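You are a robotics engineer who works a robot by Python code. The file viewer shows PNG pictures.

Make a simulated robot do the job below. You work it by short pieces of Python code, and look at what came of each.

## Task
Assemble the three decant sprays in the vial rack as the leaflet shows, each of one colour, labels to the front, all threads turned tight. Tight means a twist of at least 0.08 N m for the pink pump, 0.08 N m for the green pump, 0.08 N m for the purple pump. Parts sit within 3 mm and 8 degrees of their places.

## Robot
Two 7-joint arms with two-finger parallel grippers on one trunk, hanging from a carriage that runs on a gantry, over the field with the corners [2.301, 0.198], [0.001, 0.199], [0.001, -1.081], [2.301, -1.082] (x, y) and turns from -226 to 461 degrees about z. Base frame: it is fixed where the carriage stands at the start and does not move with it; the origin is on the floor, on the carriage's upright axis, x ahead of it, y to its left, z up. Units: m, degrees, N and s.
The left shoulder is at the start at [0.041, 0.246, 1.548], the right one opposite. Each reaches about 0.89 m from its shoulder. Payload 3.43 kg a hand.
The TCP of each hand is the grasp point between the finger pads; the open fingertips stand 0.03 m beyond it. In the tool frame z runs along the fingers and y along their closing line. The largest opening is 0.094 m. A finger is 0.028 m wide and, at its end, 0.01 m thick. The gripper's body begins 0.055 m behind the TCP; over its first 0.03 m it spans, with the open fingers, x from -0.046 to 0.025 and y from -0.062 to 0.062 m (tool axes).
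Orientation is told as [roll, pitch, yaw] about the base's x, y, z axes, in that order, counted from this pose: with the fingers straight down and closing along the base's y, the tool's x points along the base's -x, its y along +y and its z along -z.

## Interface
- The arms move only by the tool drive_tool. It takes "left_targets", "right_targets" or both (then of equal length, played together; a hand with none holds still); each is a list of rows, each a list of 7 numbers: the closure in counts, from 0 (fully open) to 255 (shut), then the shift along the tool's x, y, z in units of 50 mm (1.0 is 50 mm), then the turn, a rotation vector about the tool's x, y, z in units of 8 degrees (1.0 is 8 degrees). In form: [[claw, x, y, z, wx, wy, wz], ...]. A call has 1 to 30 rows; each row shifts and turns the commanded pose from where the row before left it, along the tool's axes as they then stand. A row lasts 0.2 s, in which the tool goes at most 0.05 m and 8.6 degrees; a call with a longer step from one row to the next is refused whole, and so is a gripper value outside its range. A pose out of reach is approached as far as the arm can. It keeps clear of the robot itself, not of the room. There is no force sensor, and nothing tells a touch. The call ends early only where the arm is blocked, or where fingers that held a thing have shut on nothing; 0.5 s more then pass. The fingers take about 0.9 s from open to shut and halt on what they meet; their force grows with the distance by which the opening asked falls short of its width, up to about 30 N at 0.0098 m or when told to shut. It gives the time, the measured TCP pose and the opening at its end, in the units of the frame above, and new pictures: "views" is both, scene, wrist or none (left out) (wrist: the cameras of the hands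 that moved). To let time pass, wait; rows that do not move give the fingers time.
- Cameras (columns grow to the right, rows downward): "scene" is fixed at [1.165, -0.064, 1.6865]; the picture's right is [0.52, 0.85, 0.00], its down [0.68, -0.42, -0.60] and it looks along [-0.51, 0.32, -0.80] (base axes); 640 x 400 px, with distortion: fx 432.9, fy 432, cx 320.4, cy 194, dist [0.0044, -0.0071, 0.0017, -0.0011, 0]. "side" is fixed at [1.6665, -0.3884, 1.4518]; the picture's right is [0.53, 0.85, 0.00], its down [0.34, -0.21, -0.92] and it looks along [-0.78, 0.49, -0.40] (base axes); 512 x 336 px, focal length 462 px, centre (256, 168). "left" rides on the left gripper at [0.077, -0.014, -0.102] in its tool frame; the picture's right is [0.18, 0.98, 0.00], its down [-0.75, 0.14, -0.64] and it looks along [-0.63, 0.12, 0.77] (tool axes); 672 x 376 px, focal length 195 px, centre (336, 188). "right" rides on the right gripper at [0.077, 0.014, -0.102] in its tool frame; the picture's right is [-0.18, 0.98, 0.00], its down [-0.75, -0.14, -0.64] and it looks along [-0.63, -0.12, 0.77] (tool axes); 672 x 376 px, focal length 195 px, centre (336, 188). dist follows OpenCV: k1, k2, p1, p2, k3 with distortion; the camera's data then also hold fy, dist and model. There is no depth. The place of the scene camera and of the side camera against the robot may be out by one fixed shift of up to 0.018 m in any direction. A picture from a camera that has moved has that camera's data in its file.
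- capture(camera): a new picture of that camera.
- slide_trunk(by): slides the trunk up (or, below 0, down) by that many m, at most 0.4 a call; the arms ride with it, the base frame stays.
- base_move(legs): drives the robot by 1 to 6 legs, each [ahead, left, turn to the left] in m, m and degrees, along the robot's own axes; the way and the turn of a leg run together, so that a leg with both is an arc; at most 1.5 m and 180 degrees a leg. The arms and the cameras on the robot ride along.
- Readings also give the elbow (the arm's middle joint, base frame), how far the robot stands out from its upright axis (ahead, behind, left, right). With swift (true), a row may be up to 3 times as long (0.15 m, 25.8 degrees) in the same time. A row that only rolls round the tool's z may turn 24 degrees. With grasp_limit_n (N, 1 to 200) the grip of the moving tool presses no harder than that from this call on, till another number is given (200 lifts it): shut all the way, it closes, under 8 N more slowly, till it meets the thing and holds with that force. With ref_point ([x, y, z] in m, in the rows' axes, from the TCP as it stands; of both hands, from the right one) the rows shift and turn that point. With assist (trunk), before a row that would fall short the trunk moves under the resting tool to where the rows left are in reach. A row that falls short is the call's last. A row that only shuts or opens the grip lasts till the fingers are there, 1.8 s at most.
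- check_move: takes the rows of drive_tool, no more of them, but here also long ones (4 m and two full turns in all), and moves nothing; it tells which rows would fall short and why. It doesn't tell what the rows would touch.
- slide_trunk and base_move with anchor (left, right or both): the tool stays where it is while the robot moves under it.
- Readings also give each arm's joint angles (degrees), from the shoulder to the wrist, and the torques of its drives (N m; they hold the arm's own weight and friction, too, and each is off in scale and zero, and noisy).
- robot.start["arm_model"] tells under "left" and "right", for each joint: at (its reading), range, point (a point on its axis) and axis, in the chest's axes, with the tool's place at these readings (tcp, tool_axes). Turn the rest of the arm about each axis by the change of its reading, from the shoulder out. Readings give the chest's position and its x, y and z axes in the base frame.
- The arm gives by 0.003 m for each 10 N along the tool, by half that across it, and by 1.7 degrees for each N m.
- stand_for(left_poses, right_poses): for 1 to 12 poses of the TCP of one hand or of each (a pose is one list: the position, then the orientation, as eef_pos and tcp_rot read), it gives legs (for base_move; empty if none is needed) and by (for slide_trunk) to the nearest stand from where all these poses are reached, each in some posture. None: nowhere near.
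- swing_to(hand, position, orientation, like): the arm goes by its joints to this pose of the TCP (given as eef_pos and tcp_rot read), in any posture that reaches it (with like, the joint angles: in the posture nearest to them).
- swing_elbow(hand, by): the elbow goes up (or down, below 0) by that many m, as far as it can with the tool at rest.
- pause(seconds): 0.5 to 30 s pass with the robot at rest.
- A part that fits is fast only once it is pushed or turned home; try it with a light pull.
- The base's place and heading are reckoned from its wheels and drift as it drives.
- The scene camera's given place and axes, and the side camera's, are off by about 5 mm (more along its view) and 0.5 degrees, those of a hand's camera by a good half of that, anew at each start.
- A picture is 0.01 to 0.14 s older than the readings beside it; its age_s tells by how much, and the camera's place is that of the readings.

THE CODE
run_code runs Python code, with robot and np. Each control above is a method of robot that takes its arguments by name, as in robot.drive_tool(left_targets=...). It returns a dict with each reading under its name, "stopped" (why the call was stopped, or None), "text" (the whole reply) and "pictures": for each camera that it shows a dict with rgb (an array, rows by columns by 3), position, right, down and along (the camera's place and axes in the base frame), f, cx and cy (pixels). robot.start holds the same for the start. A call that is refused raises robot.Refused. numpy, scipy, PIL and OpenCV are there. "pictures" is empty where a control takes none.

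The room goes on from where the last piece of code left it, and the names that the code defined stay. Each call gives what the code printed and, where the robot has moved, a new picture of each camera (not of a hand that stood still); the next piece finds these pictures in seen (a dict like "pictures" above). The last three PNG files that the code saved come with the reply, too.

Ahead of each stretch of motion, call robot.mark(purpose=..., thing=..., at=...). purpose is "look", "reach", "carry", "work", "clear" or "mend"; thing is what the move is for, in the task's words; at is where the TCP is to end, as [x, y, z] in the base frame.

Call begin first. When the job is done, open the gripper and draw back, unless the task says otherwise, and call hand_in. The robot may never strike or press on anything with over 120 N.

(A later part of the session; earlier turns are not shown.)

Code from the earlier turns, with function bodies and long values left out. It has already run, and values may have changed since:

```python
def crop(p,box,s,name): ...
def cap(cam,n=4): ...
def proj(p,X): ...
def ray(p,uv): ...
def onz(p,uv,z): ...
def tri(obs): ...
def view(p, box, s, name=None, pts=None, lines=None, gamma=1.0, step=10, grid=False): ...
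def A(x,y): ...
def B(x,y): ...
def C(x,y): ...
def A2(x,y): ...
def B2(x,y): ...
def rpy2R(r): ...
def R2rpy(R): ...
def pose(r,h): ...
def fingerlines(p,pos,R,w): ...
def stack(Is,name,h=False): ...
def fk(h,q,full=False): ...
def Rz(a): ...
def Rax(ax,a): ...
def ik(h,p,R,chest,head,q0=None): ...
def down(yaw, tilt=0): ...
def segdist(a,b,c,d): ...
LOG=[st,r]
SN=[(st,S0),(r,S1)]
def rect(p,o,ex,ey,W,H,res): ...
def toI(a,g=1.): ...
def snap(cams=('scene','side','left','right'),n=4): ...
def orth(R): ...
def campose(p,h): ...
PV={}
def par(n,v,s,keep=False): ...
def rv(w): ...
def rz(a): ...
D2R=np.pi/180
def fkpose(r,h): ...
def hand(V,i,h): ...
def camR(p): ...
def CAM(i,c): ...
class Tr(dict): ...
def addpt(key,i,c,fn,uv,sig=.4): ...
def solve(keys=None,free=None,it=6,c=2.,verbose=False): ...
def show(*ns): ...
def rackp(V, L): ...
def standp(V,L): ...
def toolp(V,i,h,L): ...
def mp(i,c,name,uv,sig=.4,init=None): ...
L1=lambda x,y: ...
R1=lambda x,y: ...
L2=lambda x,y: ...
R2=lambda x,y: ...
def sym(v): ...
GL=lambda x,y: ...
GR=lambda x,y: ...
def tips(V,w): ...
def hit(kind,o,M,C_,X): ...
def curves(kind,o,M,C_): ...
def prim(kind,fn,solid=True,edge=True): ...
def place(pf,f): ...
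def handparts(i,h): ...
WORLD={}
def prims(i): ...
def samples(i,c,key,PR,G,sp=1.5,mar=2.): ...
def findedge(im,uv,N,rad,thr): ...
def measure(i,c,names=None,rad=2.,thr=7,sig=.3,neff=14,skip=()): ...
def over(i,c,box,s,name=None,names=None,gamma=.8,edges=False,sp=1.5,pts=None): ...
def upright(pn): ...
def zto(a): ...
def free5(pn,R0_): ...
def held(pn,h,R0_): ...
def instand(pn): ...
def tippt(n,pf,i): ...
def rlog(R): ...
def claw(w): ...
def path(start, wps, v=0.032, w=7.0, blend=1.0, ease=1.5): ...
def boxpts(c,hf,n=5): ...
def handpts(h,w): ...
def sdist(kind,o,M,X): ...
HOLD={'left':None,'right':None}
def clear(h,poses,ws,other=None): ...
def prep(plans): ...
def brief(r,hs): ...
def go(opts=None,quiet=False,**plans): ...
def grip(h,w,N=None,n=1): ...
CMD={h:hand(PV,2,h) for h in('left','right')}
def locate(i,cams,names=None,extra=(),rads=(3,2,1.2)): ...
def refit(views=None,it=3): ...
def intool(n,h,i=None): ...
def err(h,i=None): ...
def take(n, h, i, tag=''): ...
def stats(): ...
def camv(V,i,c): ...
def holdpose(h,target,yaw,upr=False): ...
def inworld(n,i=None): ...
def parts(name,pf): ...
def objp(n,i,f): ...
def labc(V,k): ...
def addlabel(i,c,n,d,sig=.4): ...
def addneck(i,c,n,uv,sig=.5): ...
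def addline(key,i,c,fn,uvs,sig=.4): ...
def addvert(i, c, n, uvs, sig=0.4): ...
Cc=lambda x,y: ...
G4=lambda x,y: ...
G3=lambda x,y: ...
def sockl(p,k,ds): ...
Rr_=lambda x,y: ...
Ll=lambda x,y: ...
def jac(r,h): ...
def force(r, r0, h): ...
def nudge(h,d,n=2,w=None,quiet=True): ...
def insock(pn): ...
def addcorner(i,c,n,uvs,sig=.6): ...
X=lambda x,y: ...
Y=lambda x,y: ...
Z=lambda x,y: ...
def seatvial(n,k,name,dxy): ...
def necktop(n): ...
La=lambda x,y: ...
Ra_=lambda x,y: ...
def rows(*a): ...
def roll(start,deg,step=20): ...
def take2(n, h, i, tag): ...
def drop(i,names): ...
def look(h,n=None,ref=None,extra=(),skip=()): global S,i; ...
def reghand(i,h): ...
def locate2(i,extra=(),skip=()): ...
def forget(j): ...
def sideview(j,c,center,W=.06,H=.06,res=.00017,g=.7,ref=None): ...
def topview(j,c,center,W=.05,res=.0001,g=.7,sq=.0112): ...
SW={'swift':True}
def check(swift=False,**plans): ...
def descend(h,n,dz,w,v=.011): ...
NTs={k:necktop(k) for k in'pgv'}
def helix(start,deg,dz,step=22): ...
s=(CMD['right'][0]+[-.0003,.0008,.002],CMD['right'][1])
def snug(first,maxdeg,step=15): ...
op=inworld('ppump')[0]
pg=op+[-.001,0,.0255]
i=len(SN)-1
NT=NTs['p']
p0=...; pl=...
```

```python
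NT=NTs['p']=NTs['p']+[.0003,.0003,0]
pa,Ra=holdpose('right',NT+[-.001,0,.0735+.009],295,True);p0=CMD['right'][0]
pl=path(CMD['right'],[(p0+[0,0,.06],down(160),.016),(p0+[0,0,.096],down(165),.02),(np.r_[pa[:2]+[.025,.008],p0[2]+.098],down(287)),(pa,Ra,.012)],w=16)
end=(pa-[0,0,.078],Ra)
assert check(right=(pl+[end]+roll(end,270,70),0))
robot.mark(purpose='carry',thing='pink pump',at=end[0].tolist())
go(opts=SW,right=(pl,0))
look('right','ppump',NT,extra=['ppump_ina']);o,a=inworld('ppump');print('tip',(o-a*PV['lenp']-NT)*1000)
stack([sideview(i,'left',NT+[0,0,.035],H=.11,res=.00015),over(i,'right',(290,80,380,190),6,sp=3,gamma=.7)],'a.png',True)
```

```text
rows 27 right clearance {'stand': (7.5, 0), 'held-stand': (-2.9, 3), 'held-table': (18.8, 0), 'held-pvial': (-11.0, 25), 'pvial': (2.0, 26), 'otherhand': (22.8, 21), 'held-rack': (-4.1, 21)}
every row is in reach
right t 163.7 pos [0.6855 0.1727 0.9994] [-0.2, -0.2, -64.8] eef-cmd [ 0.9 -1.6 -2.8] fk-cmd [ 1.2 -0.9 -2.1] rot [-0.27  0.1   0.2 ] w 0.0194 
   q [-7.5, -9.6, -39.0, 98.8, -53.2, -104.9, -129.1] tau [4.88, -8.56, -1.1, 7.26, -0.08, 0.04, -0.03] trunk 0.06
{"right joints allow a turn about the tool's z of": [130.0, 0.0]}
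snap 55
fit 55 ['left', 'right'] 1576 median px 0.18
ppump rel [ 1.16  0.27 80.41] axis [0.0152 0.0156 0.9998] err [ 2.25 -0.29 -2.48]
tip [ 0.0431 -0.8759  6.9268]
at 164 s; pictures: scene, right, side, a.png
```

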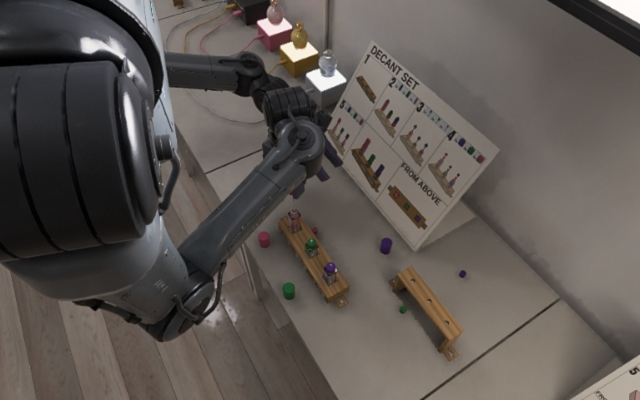

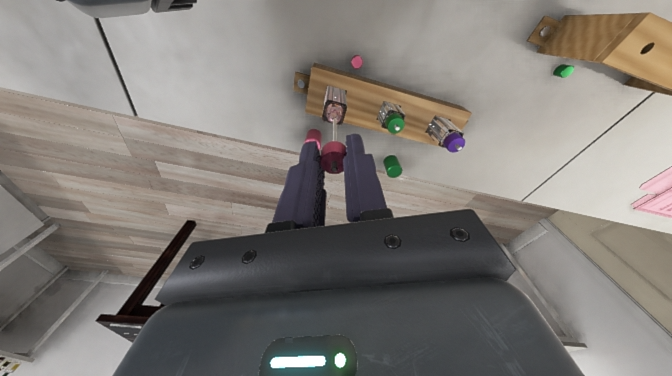

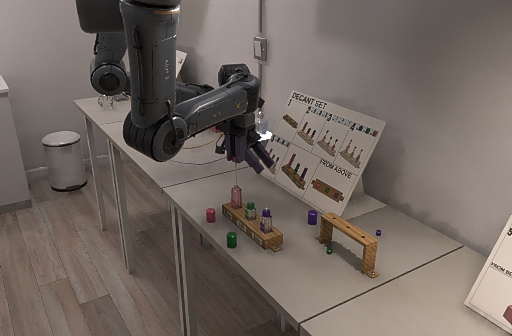

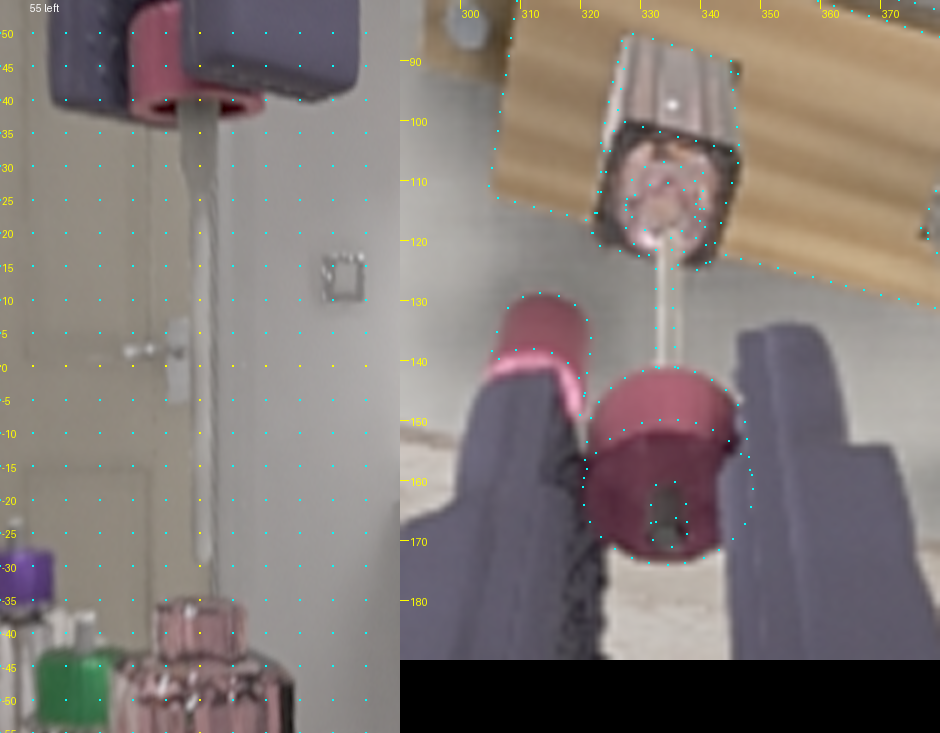

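```python
r0=LOG[-1];p0,Ra=CMD['right'];z=inworld('ppump')[0][2]-NT[2];d=np.array([-.0007,-.0001,0])
pl=path(CMD['right'],[(p0+[0,.0003,-.010],Ra,.006),(p0+d+[0,0,-z+.02],Ra,.015),(p0+d+[0,0,-z+.008],Ra,.007)],blend=.7)
assert check(right=(pl,0))
r=go(right=(pl,0));print(force(r,r0,'right'))
look('right','ppump',NT)
stack([sideview(i,'left',NT,res=.00012),over(i,'right',(290,105,380,190),6,sp=3,gamma=.7)],'a.png',True)
```

```text
rows 9 right clearance {'held-pvial': (-10.3, 4), 'pvial': (5.4, 8), 'held-rack': (1.9, 8)}
every row is in reach
right t 165.8 pos [0.685  0.175  0.9267] [-0.2, -0.1, -64.9] eef-cmd [ 1.1  0.8 -3.1] fk-cmd [ 0.2  0.4 -1.4] rot [-0.18  0.14  0.1 ] w 0.0194 
   q [2.1, -2.3, -49.0, 86.6, -50.5, -89.6, -120.2] tau [6.87, -8.28, 0.78, 7.77, -0.02, -0.01, 0.01] trunk 0.06
{"right joints allow a turn about the tool's z of": [260.0, -90.0]}
[ 1.1  3.5 -0.1]
snap 56
fit 56 ['left', 'right'] 1411 median px 0.18
ppump rel [-0.95  0.85  8.53] axis [0.0144 0.0168 0.9998] err [ 0.82  0.41 -1.94]
at 166 s; pictures: scene, right, side, a.png
```

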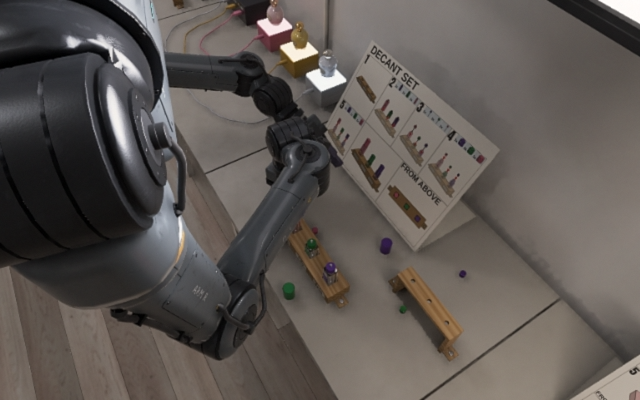

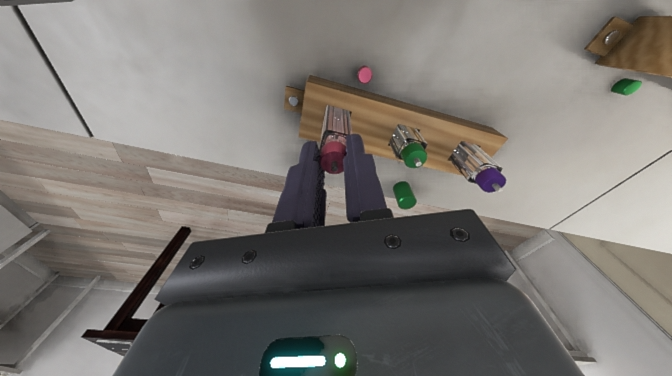

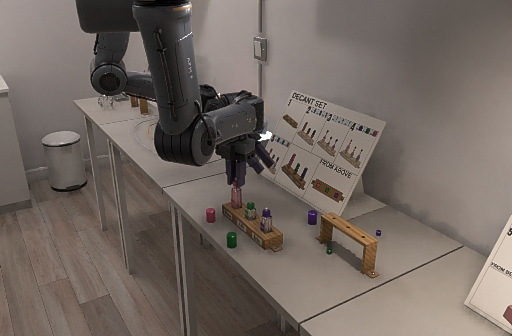

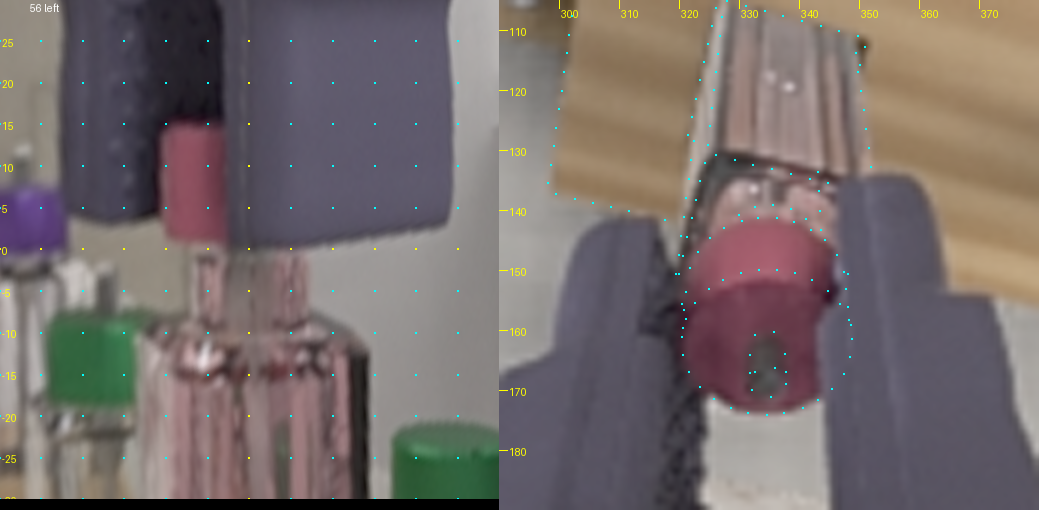

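```python
r0=LOG[-1];p0,Ra=CMD['right'];d=np.array([.0008,-.0008,0])
r=go(right=([(p0+d+[0,0,-z],Ra) for z in(.001,.003,.0055,.0072)],0),quiet=True);print(force(r,r0,'right'))
look('right','ppump',NT,skip=['ppump']);ja=i
assert inworld('ppump')[0][2]-NT[2]<.0035
robot.mark(purpose='work',thing='pink pump',at=(CMD['right'][0]-[0,0,.005]).tolist())
pl=helix(CMD['right'],275,-.002);assert check(right=(pl,0))
go(opts=SW,right=(pl,0))
look('right','ppump',NT,skip=['ppump'])
stack([sideview(j,'left',NT,res=.00012) for j in(ja,i)]+[topview(i,'right',NT-[0,0,.0104])],'a.png',True)
```

```text
[ 0.9 -0.  -2.3]
snap 57
fit 57 ['left', 'right'] 1317 median px 0.19
ppump rel [ 0.21 -0.39  1.73] axis [0.0145 0.0151 0.9998] err [ 1.18 -0.07 -1.55]
rows 14 right clearance {'pvial': (2.7, 1), 'held-rack': (-7.3, 13), 'held-pvial': (-10.9, 7), 'held-table': (22.1, 13), 'otherhand': (24.5, 2)}
every row is in reach
right t 169.9 pos [0.6862 0.1741 0.9198] [0.1, -0.1, 19.5] eef-cmd [ 1.5  0.7 -0.8] fk-cmd [ 0.7 -0.4 -1.1] rot [ 0.13 -0.06 -0.5 ] w 0.0194 
   q [-1.2, -8.0, -64.2, 81.5, 67.6, -85.1, 52.7] tau [4.07, -9.27, -0.58, 5.24, -0.06, 0.06, 0.05] trunk 0.06
{"right joints allow a turn about the tool's z of": [0.0, -360.0]}
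snap 58
fit 58 ['left', 'right'] 905 median px 0.19
ppump rel [-0.24  0.25 -0.01] axis [-0.0078  0.0157  0.9998] err [ 0.7   0.64 -1.29]
at 170 s; pictures: scene, right, side, a.png
```

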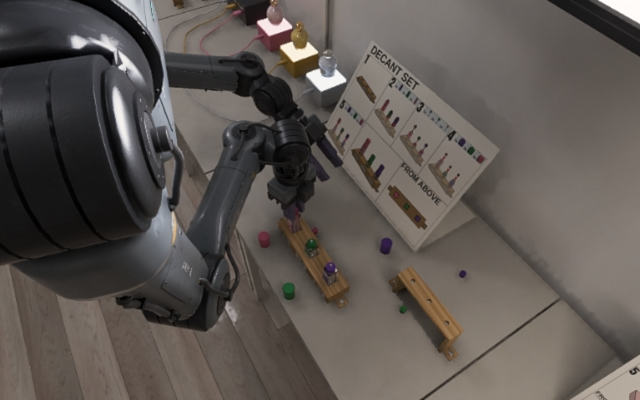

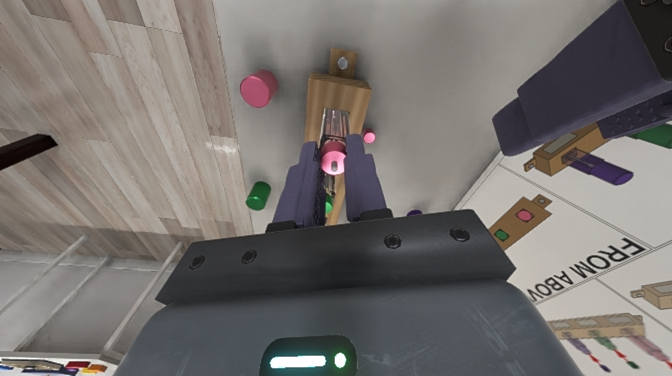

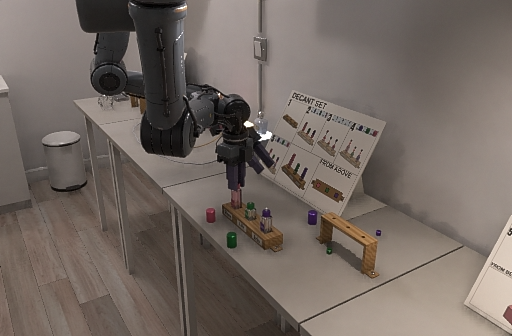

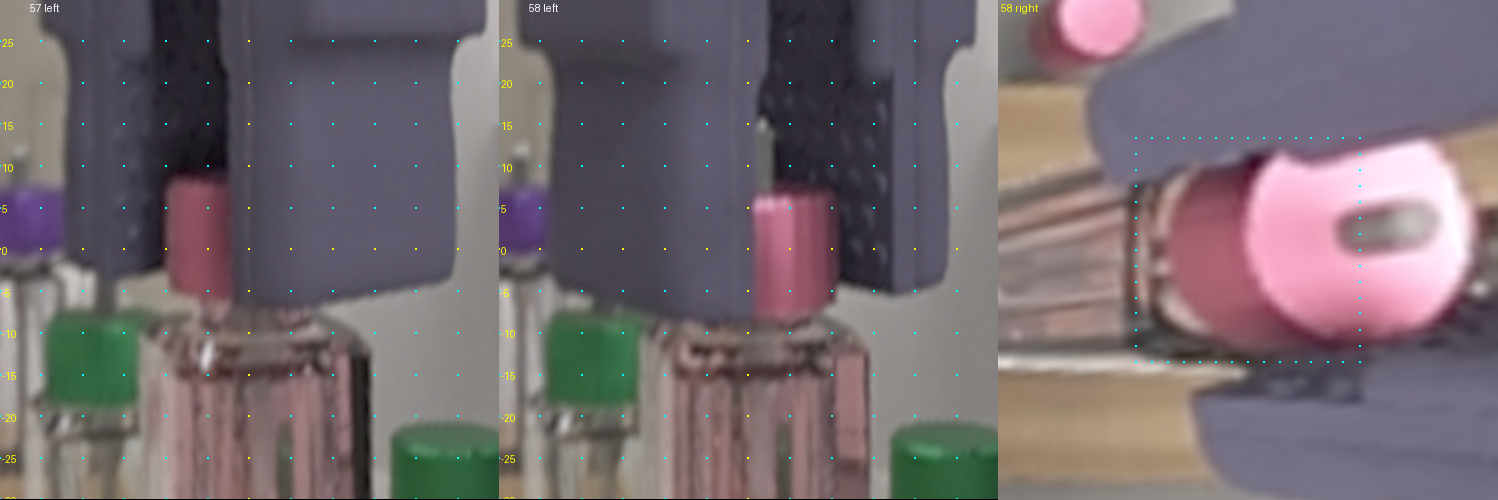

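```python
def rewind(deg,dz,N):
    go(quiet=True,right=([CMD['right']],.029))
    s=(CMD['right'][0]+[0,0,dz],CMD['right'][1]);pl=[s]+roll(s,-deg,24)
    assert check(right=(pl+roll(pl[-1],deg,30),.029))
    go(right=(pl,.029),quiet=True);go(opts={'grasp_limit_n':N},quiet=True,right=([CMD['right']],0))
rewind(275,.0012,15)
go(opts=SW,right=(helix(CMD['right'],275,-.0021),0))
look('right',skip=['ppump']);print(np.round((hand(PV,i,'right')[0]-NT)*1000,2));ja=i
rewind(275,.001,24)
go(opts=SW,right=(helix(CMD['right'],175,-.0012),0))
print(snug(15,100))
look('right',skip=['ppump']);print(np.round((hand(PV,i,'right')[0]-NT)*1000,2))
stack([sideview(j,'left',NT,res=.00012) for j in(ja,i)]+[topview(i,'right',NT-[0,0,.0104])],'a.png',True)
```

```text
rows 25 right clearance {'pvial': (7.2, 16), 'held-rack': (-6.1, 0), 'held-pvial': (-10.9, 19), 'held-table': (23.3, 0), 'otherhand': (20.8, 13)}
every row is in reach
right t 178.5 pos [0.6868 0.1729 0.9171] [0.3, 0.0, 19.7] eef-cmd [ 2.1 -0.5 -2.6] fk-cmd [ 1.5 -1.2 -3.2] rot [ 0.28  0.1  -0.3 ] w 0.0195 
   q [-1.9, -8.3, -63.4, 81.2, 67.4, -84.0, 51.9] tau [3.46, -9.05, 0.02, 6.02, 0.15, -0.15, 0.0] trunk 0.06
{"right joints allow a turn about the tool's z of": [0.0, -360.0]}
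snap 59
fit 59 ['left', 'right'] 915 median px 0.19
err [ 0.63 -0.25 -2.51]
[-0.21 -0.51 22.26]
rows 25 right clearance {'pvial': (6.1, 16), 'held-rack': (-7.2, 0), 'held-pvial': (-10.9, 19), 'held-table': (22.2, 0), 'otherhand': (20.0, 13)}
every row is in reach
right t 185.6 pos [0.6856 0.1737 0.9166] [-0.2, -0.2, 120.2] eef-cmd [ 0.9  0.3 -2.9] fk-cmd [ 1.  -0.4 -2.2] rot [ 0.27 -0.07  0.2 ] w 0.0194 
   q [-0.6, 0.5, -61.1, 89.1, 16.2, -88.3, 0.1] tau [5.47, -8.47, 0.68, 7.4, 0.15, -0.22, 0.14] trunk 0.06
{"right joints allow a turn about the tool's z of": [100.0, -320.0]}
15 J5 0.24 J7 0.14 twist 0.15 w 0.0194
30 J5 0.0 J7 0.12 twist 0.06 w 0.0194
45 J5 0.23 J7 0.14 twist 0.15 w 0.0198
2
snap 60
fit 60 ['left', 'right'] 1346 median px 0.2
err [ 0.45 -1.09 -2.7 ]
[-0.4  -1.35 21.87]
at 187 s; pictures: scene, right, side, a.png
```

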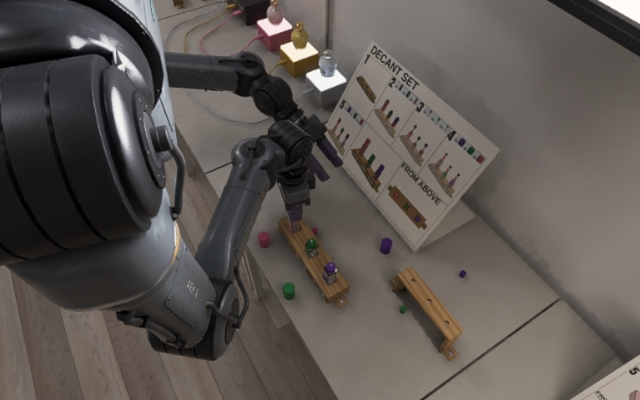

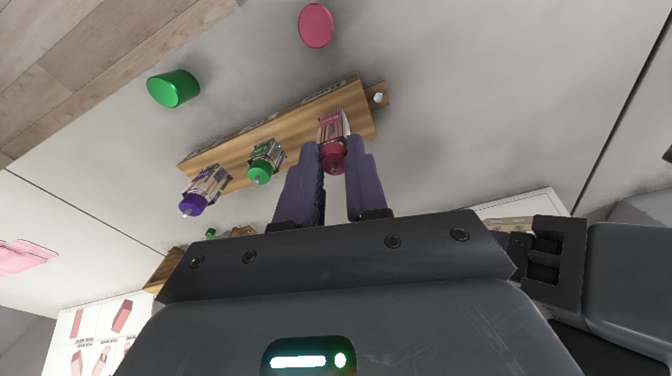

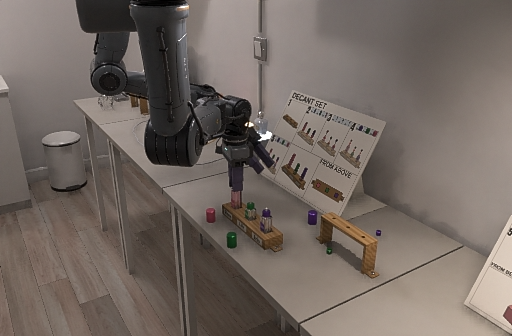

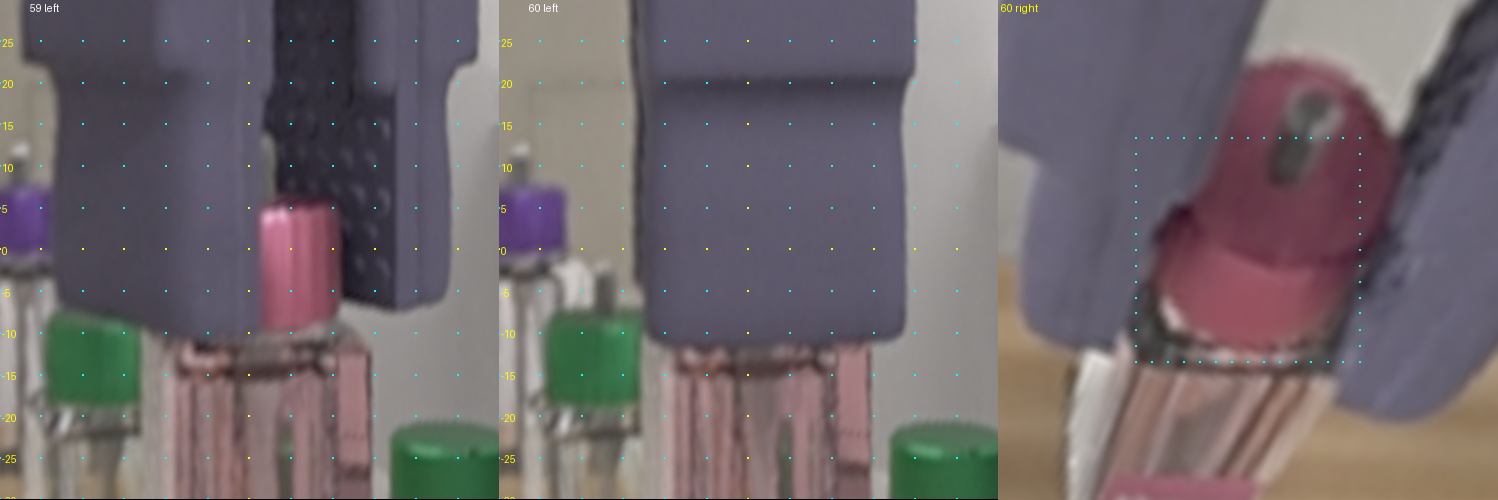

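```python
print(snug(13,26,13))
print([ (k,v) for k,v in LOG[-1].items() if 'allow' in k])
Is=[]
for j,c,n in((5,'right','ghead'),(8,'left','ghead'),(29,'right','ghead'),(43,'right','ghead'),(53,'right','ghead'),(5,'left','vhead'),(9,'left','vhead'),(5,'right','vhead'),(45,'right','vhead'),(41,'right','vhead'),(6,'left','phead'),(11,'left','phead'),(29,'left','phead'),(49,'right','phead'),(58,'right','phead')):
    Is.append(sideview(j,c,inworld(n,j)[0]+[0,0,.007],W=.03,H=.04,res=.00011))
stack([stack(Is[k:k+5],None,True) for k in(0,5,10)],'a.png')
```

```text
13 J5 0.21 J7 0.06 twist 0.09 w 0.0194
26 J5 0.27 J7 0.29 twist 0.26 w 0.0196
1
[("right joints allow a turn about the tool's z of", [30.0, -360.0])]
at 188 s; pictures: scene, right, side, a.png
```

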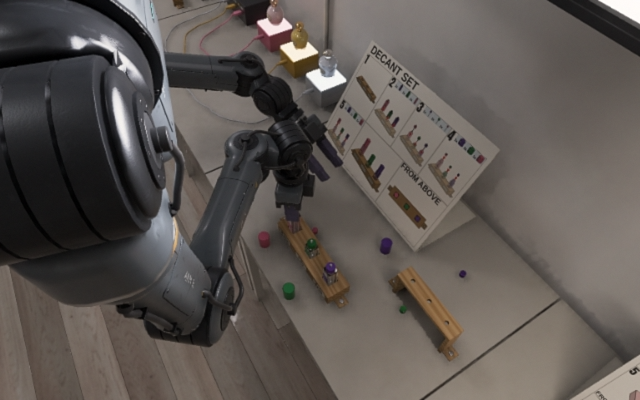

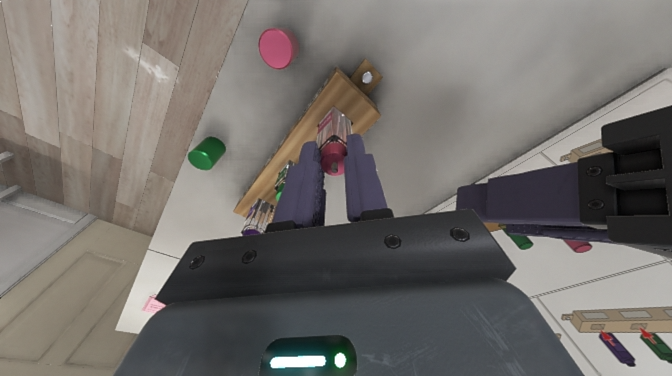

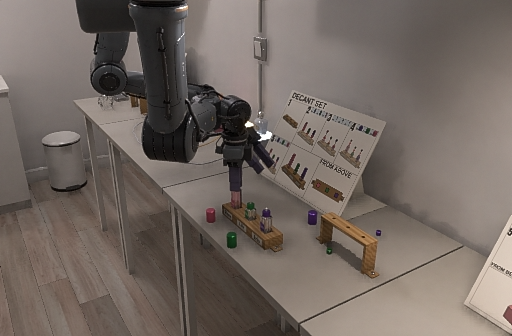

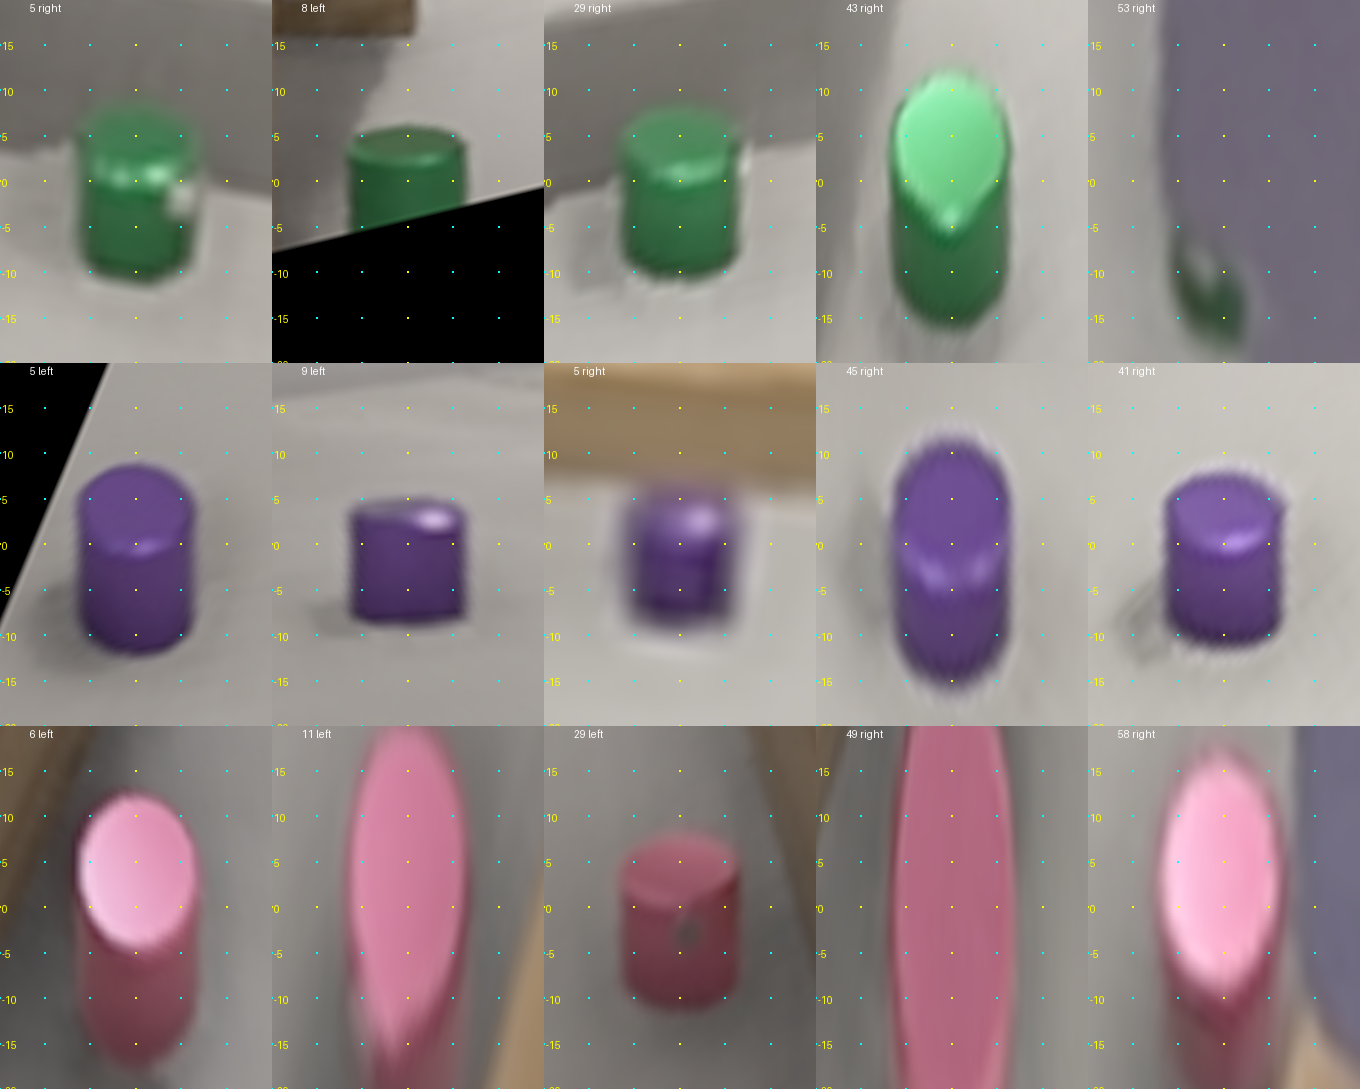

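```python
ez=np.array([0,.5,.866]);lo=np.array([.438,.383,.802])
def leaf(j,c,u0,v0,W,H,res): return toI(rect(CAM(j,c),lo+[u0,0,0]+ez*v0,(1,0,0),-ez,W,H,res),.9)
tgt=lo+[.38,0,0]+ez*.22;L=[]
for j,(r,S_) in enumerate(SN):
    for c in('left','right'):
        p=CAM(j,c);uv=proj(p,[tgt,tgt+[.01,0,0],tgt+ez*.01]);PR=prims(j)
        if (tgt-p['position'])@p['along']>0 and 20<uv[0,0]<650 and 10<uv[0,1]<360 and all(hit(q['kind'],*q['fn'](PV),p['position'],tgt[None])[0]>1 for k,q in PR.items() if k[0] in('left','right')):
            L.append((round(np.linalg.svd(uv[1:]-uv[0])[1].min(),1),j,c))
L.sort(reverse=True);print(L[:8])
stack([leaf(j,c,.31,.30,.13,.19,.00028) for _,j,c in L[:3]],'a.png',True)
stack([leaf(24,'left',0,.17,.13,.16,.0002),leaf(29,'left',0,.17,.13,.16,.0002)],'b.png',True)
stack([topview(j,'right',inworld(n,j)[0]+[0,0,.008],W=.03,res=.00011,sq=.0065) for j,n in((49,'phead'),(50,'phead'),(44,'ghead'),(45,'ghead'),(44,'vhead'))],'c.png',True)
```

```text
[(np.float64(3.4), 29, 'right'), (np.float64(3.1), 31, 'right'), (np.float64(3.1), 30, 'right')]
at 188 s; pictures: a.png, b.png, c.png
```

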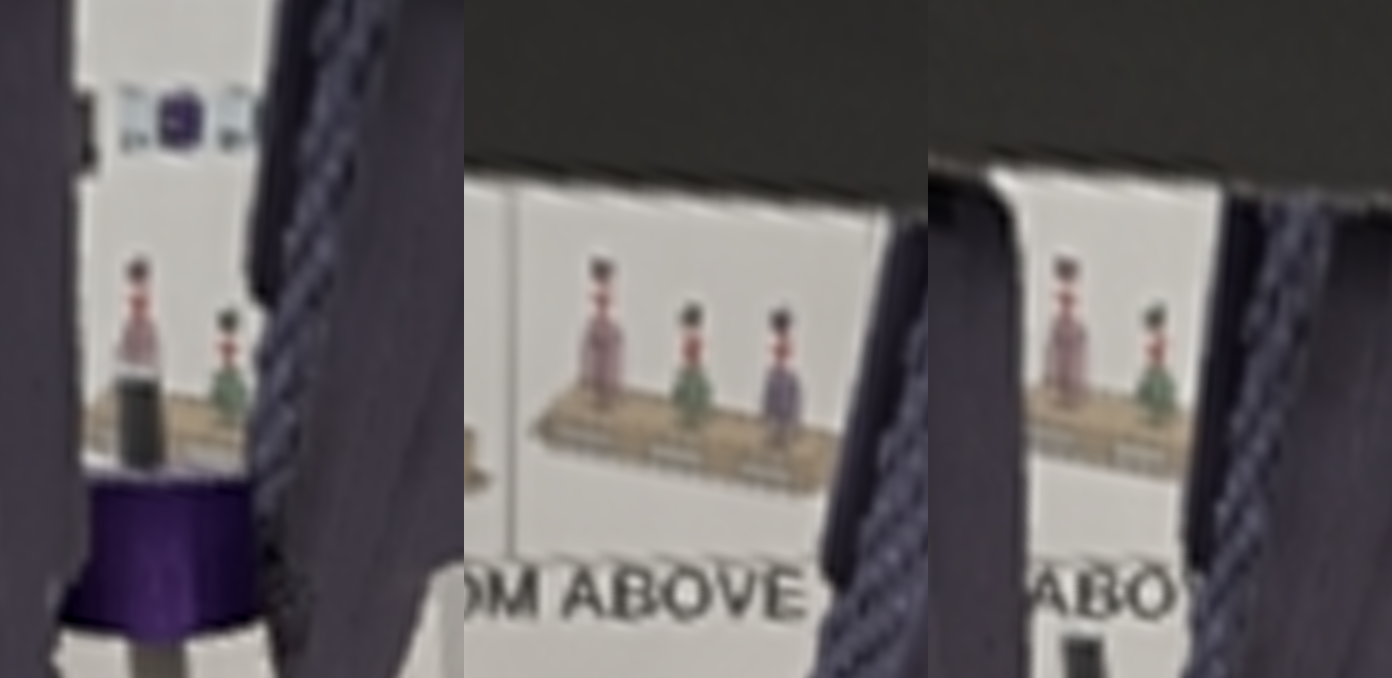

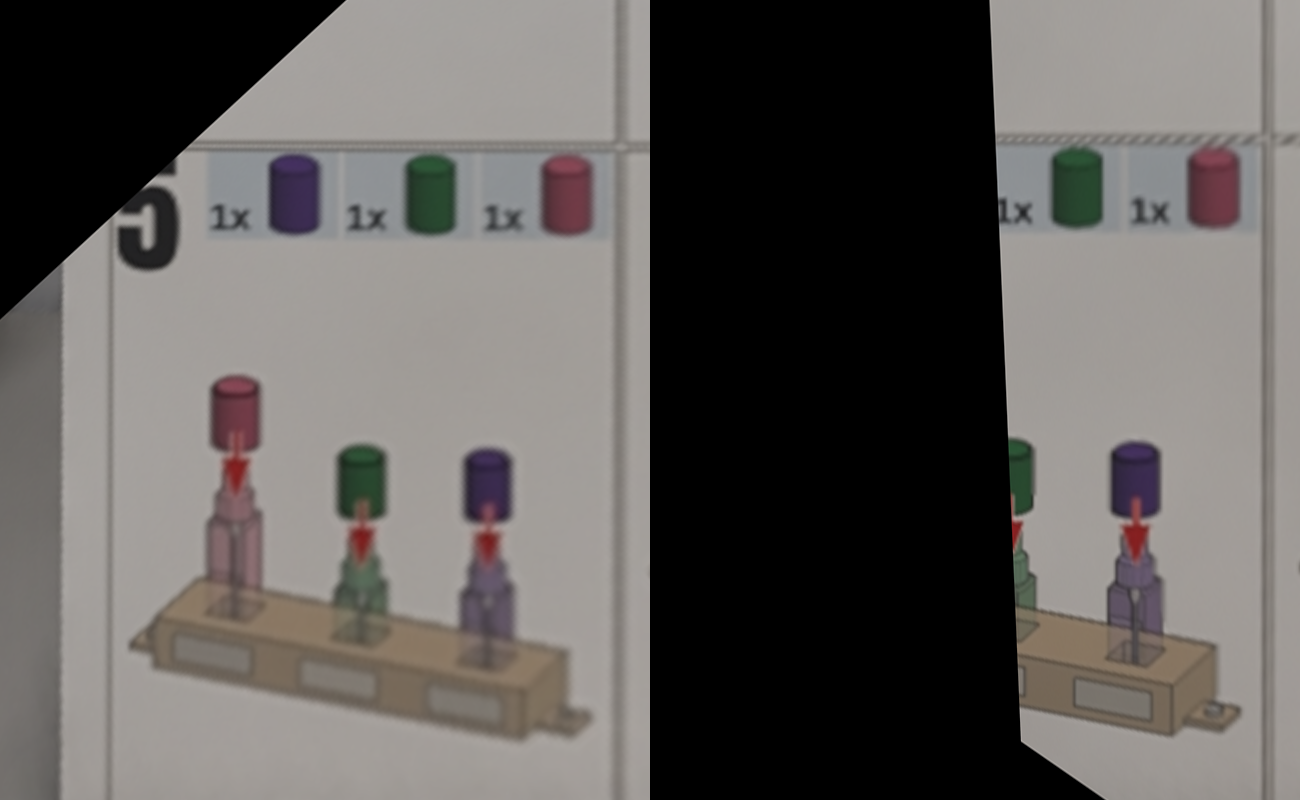

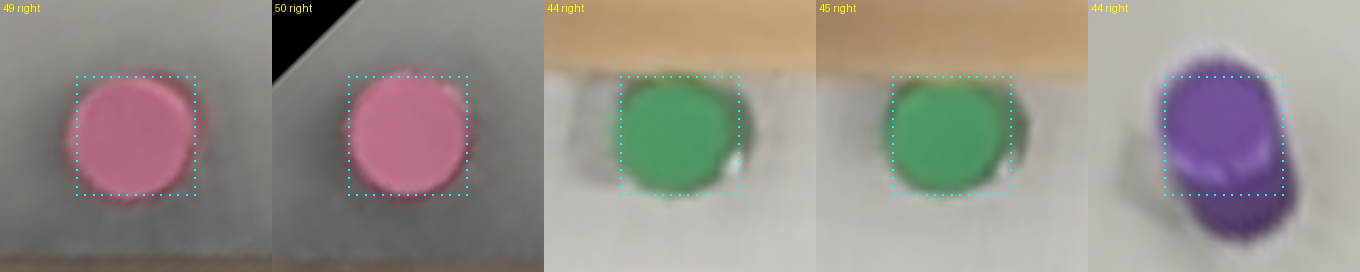

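```python
S=snap(n=2);i=len(SN)-1;locate2(i,skip=['ppump'])
solve(it=2,c=2.5);show('head','cap','pump','phead0','ghead0','vhead0','pcap0','gcap0','vcap0','rack','stand','tz','mright')
HOLD['right']=None;par('ppump2',np.r_[NT+[0,0,-.0026],0,0],[.001,.001,.0007,.01,.01]);WORLD['ppump']=free5('ppump2',np.eye(3))
def headgrasp(n,yaw,tilt,xg,tip):
    R=down(yaw,tilt);return inworld(n)[0]+[0,0,tip]-R@np.array([xg,0,.03]),R
from scipy.spatial import cKDTree
def handgap(pr_,wr,pl_,wl): return round(1000*cKDTree(handpts('left',wl)@pl_[1].T+pl_[0]).query(handpts('right',wr)@pr_[1].T+pr_[0])[0].min(),1)
G=headgrasp('phead',90,0,.0045,.0025);print(clear('right',[G],[.028]),handgap(G,.028,CMD['left'],.044),handgap(G,.028,(CMD['left'][0]+[-.03,.005,0],CMD['left'][1]),.044))
print(clear('right',[headgrasp('ghead',90,7,-.004,.004)],[.028]))
print(clear('right',[headgrasp('vhead',215,0,0,.0025)],[.028]))
p0=CMD['right'][0]
pl=path(CMD['right'],[(p0+[0,0,.034],down(60),.014),(np.r_[G[0][:2],p0[2]+.03],G[1],.015),(G[0]+[0,0,.04],G[1],.02)])
check(right=(pl+[G],.03))
```

```text
snap 61
fit 61 ['left', 'right'] 1065 median px 0.18
head [ 6.5 10.9] +- [0. 0.]
cap [12.5 32.6] +- [0. 0.]
pump [ 9.9 12.6  2.   7.5  1.3] +- [0. 0. 0. 0. 0.]
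phead0 [703.3 215.7] +- [0.1 0.1]
ghead0 [965.3 272. ] +- [0.1 0.1]
vhead0 [969.7 435.9] +- [0.1 0.2]
pcap0 [669.1 100.4] +- [0.1 0.1]
gcap0 [809.4  87. ] +- [0.1 0.1]
vcap0 [828.7 328.8] +- [0.1 0.1]
rack [760.6 173.2  -0.9 219.7  55.4  29.5  75.   25.1] +- [0.1 0.1 0.3 0.1 0.  0.  0.  0. ]
stand [996.  297.9  -1.2 155.9  35.9  79.7  50.    4.2] +- [0.1 0.1 0.5 0.1 0.  0.  0.1 0. ]
tz [800.1] +- [0.1]
mright [-4.1  0.5  5.3  5.8  0.1 -0.4] +- [0.1 0.1 0.1 0.6 0.6 0.5]
{'rack': (3.7, 0), 'phead': (7.7, 0), 'gpump': (20.1, 0), 'ppump': (11.7, 0), 'pvial': (11.3, 0), 'gvial': (24.0, 0), 'table': (2.5, 0), 'otherhand': (18.1, 0)} 18.2 41.7
{'stand': (4.9, 0), 'ghead': (7.6, 0), 'table': (1.8, 0)}
{'vhead': (7.5, 0), 'table': (2.5, 0)}
rows 14 right clearance {'ppump': (4.7, 0), 'pvial': (8.0, 0), 'otherhand': (18.1, 12), 'rack': (3.7, 13), 'gvial': (23.5, 13), 'phead': (8.7, 13), 'gpump': (20.1, 13), 'table': (2.5, 13)}
every row is in reach
at 188 s; pictures: scene, side
```

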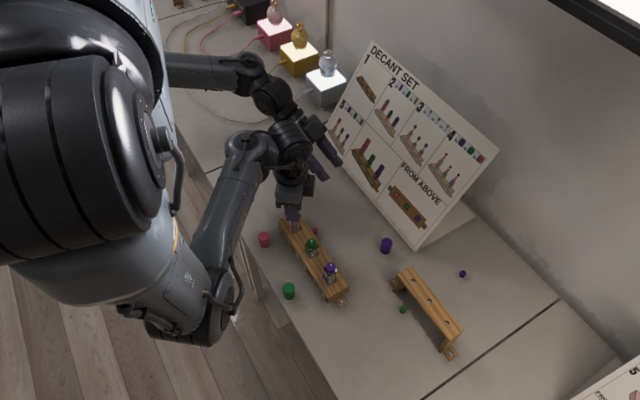

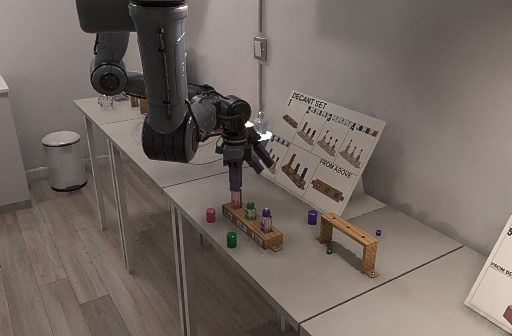

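```python
def boxlines(p,pos,R,c,hf):
    L=[]
    for cu in curves('box',None,None,None): L.append(proj(p,((cu[[0,-1]]*[1,1,2]-[0,0,1])*hf+c)@R.T+pos))
    return L
p=CAM(31,'right');po,R=hand(PV,31,'left')
view(p,(430,110,672,270),5,'a.png',gamma=.6,lines=boxlines(p,po,R,np.array((.083,-.014,-.112)),np.array((.025,.025,.025)))+boxlines(p,po,R,np.array((0,0,-.09)),np.array((.025,.05,.035))))
```

```text
at 188 s; pictures: a.png
```

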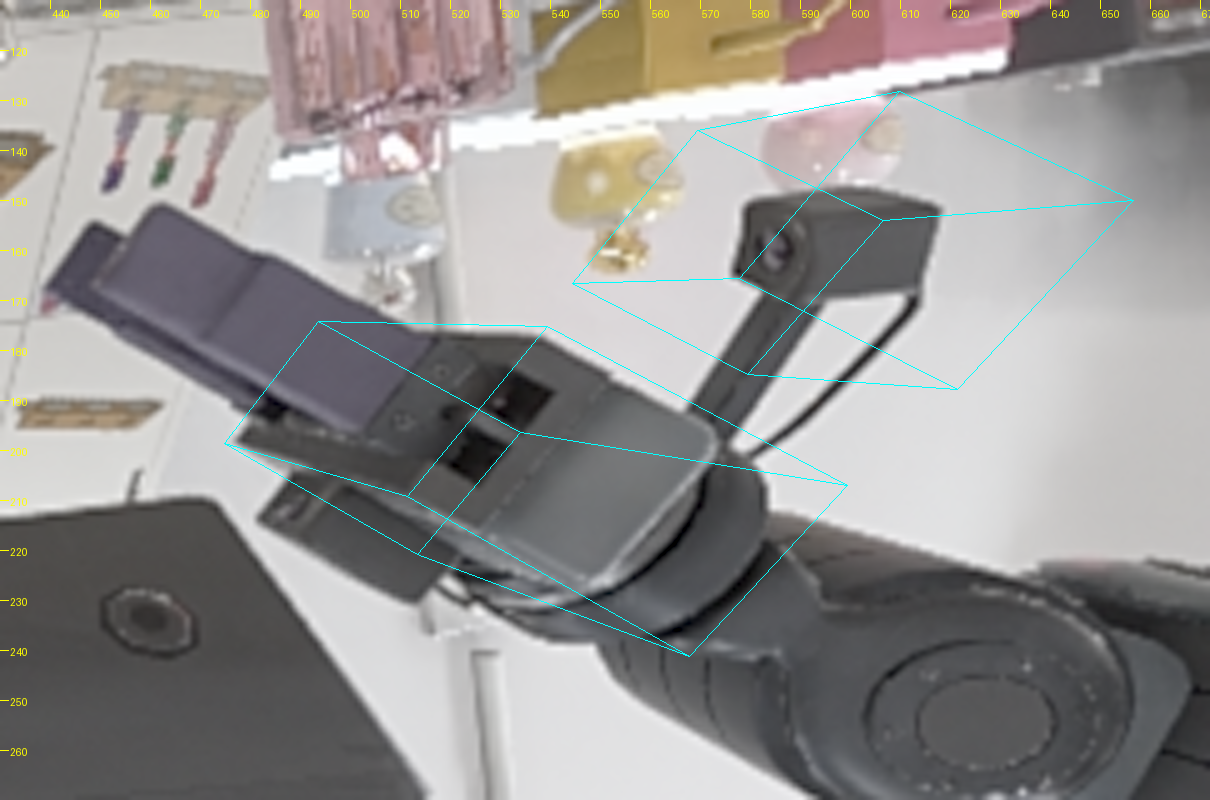

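```python
def resync(h,f=1.):
    e=err(h)*f;CMD[h]=(CMD[h][0]+e,CMD[h][1]);return e
CMD['right']=(CMD['right'][0]+[.0008,-.0004,-.0023],CMD['right'][1])
robot.mark(purpose='clear',thing='pink pump',at=(CMD['right'][0]+[0,0,.034]).tolist())
grip('right',.032);p0=CMD['right'][0]
pl=path(CMD['right'],[(p0+[0,0,.036],down(60),.014),(np.r_[G[0][:2],p0[2]+.034],G[1],.015),(G[0]+[0,0,.022],G[1],.022)])
assert check(right=(pl,.032))
robot.mark(purpose='reach',thing='pink spray head',at=G[0].tolist())
go(right=(pl,[.032]*5+[.028]))
look('right',extra=['ppump2']);print(intool('phead','right'),inworld('ppump')[0]-NT)
stack([sideview(i,'left',NT,res=.00012),sideview(i,'left',inworld('phead')[0]+[0,0,.015],res=.00012),over(i,'right',(290,105,380,190),5,sp=3,gamma=.7)],'a.png',True)
```

```text
right t 189.0 pos [0.6848 0.1733 0.9163] [0.2, 0.0, 48.8] eef-cmd [-0.7  0.3 -0.9] fk-cmd [ 0.1 -0.2  0. ] rot [ 0.13  0.15 -0.2 ] w 0.0325 
   q [-1.0, -4.8, -64.6, 84.2, 54.7, -86.4, 36.5] tau [4.74, -10.13, -0.53, 7.42, 0.0, -0.08, 0.07] trunk 0.06
{"right joints allow a turn about the tool's z of": [30.0, -360.0]}
rows 14 right clearance {'ppump': (5.7, 0), 'pvial': (6.3, 0), 'otherhand': (18.1, 13), 'rack': (5.2, 13), 'gvial': (23.0, 12), 'phead': (16.7, 13), 'table': (24.5, 13)}
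every row is in reach
right t 192.2 pos [0.7033 0.2201 0.8542] [0.2, 0.0, 89.8] eef-cmd [ 0.  -0.1 -0.4] fk-cmd [-0.2  0.1 -0.5] rot [ 0.   0.2 -0.2] w 0.0284 
   q [0.0, -8.7, -49.5, 70.4, 23.1, -75.9, 13.0] tau [6.52, -9.4, -0.13, 7.51, 0.01, 0.03, 0.01] trunk 0.06
{"right joints allow a turn about the tool's z of": [0.0, -340.0]}
snap 62
fit 62 ['left', 'right'] 1966 median px 0.27
err [ 0.   -0.24 -0.81]
(array([ 0.0042, -0.0002,  0.0537]), array([ 0.0009,  0.0038, -1.    ])) [ 0.0005 -0.0008 -0.0021]
at 192 s; pictures: scene, right, side, a.png
```

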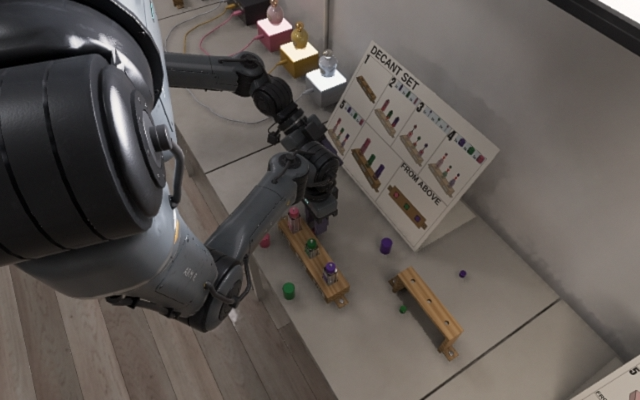

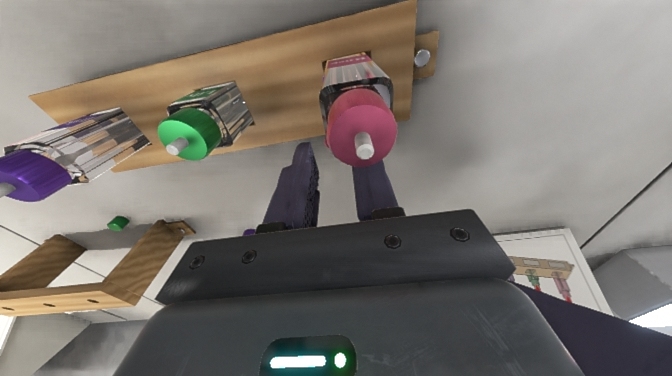

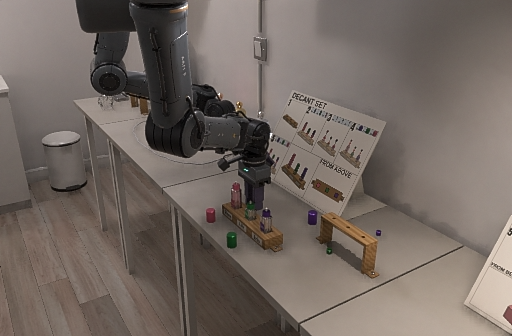

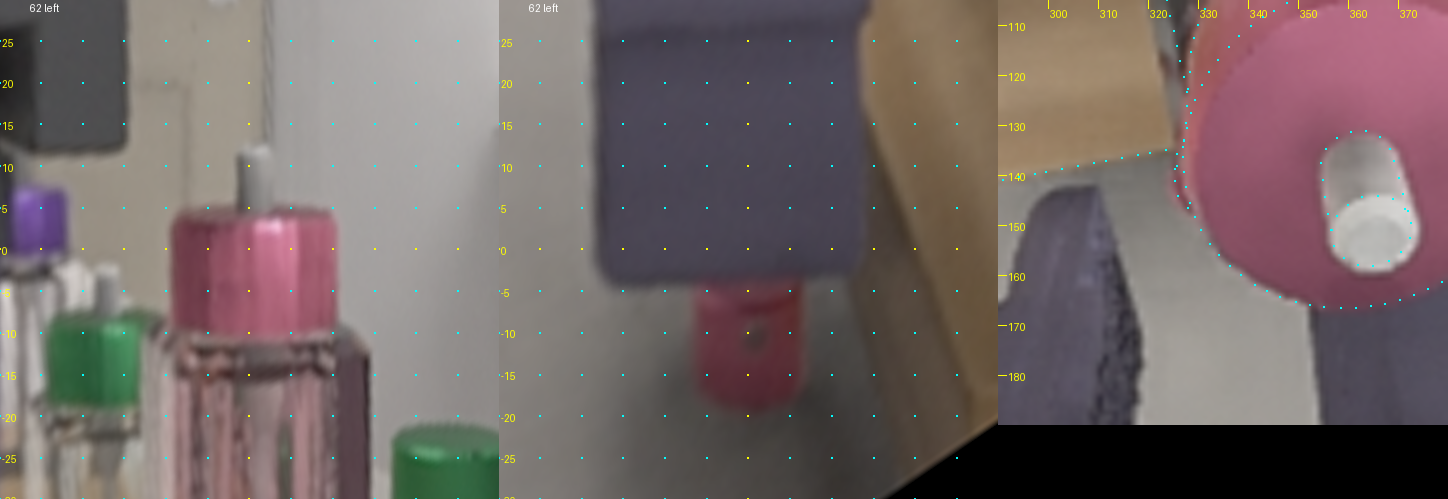

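```python
locate2(i,extra=['ppump2','gpump2','vpump2'])
for k in'pgv': print(k,np.round((inworld(k+'pump')[0]-NTs[k])*1000,2),inworld(k+'pump')[1])
pl=path(CMD['right'],[(G[0]-err('right'),G[1],.011)],blend=.7);assert check(right=(pl,.028))
go(right=(pl,.028),quiet=True)
grip('right',0,N=24)
S=snap(n=2);i=len(SN)-1;take2('phead','right',i,'a')
def stemtop(k): o,a=inworld(k+'pump');return o+a*(PV['pump'][1]/2+PV['pump'][3])
ST=stemtop('p');pa,Ra=holdpose('right',ST+[0,0,.004],178,True);p0=CMD['right'][0]
pl=path(CMD['right'],[(p0+[0,.002,.06],down(90),.022),(np.r_[p0[:2]+[0,.002],pa[2]+.012],down(110),.028),(pa+[0,0,.012],down(170),.02),(pa,Ra,.008)],w=16)
assert check(right=(pl,0))
robot.mark(purpose='carry',thing='pink spray head',at=(pa-[0,0,.01]).tolist())
go(opts=SW,right=(pl,0))
look('right','phead',ST,extra=['phead_ina']);show('phead_ina')
stack([sideview(i,'left',ST,W=.05,H=.05,res=.0001),over(i,'right',(300,115,370,185),7,sp=2.5,gamma=.7),view(S['right'],(300,115,370,185),7,gamma=.6)],'a.png',True)
```

```text
fit 62 ['left', 'right'] 1982 median px 0.25
p [ 0.39 -0.74 -2.06] [0.0034 0.0085 1.    ]
g [-0.52 -0.14 -2.24] [ 0.0145 -0.0057  0.9999]
v [-0.54 -0.05 -1.78] [0.0024 0.0045 1.    ]
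rows 4 right clearance {'rack': (3.9, 2), 'phead': (7.5, 3), 'ppump': (12.5, 1), 'pvial': (11.8, 3), 'gvial': (24.0, 0), 'table': (3.4, 3), 'otherhand': (18.0, 3), 'gpump': (20.5, 3)}
every row is in reach
right t 194.6 pos [0.7033 0.2207 0.8336] [0.2, 0.1, 90.4] eef-cmd [-0.1  0.3  0.1] fk-cmd [-0.7 -0.5 -0.8] rot [-0.1  0.2  0.4] w 0.0128 
   q [0.9, -9.3, -48.3, 65.6, 17.6, -72.4, 17.0] tau [7.31, -9.5, 0.12, 6.55, -0.04, -0.16, 0.0] trunk 0.06
{"right joints allow a turn about the tool's z of": [0.0, -340.0]}
snap 63
fit 63 ['left', 'right'] 2049 median px 0.31
fit 63 ['left', 'right'] 2059 median px 0.32
before [ 4.2 -0.4 32.5] phead_ina [ 4.2 -0.  32.5  0.   0. ] +- [ 0. -0.  0.  0.  0.]
rows 13 right clearance {'rack': (4.6, 0), 'gpump': (24.8, 0), 'ppump': (8.1, 12), 'pvial': (14.6, 0), 'table': (8.6, 0), 'otherhand': (16.3, 4), 'held-rack': (8.8, 0), 'held-table': (6.2, 0), 'held-ppump': (6.0, 12), 'held-pvial': (16.0, 12)}
every row is in reach
right t 197.6 pos [0.6811 0.173  0.9438] [0.3, 0.0, 178.2] eef-cmd [-0.7 -0.2  0.6] fk-cmd [-0.   0.1 -0.7] rot [-0.3   0.01  0.2 ] w 0.0124 
   q [-1.0, 0.0, -54.4, 92.9, -16.3, -92.5, -32.1] tau [6.24, -7.29, 0.17, 7.78, 0.15, -0.02, 0.07] trunk 0.06
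{"right joints allow a turn about the tool's z of": [280.0, -190.0]}
snap 64
fit 64 ['left', 'right'] 1181 median px 0.21
phead rel [-1.05  0.01  3.46] axis [-0.0035  0.0017  1.    ] err [-0.21 -0.48 -0.39]
phead_ina [ 3.4 -0.4 32.6 -1.7 -3.9] +- [0.1 0.1 0.1 8.2 4.7]
at 198 s; pictures: scene, right, side, a.png
```

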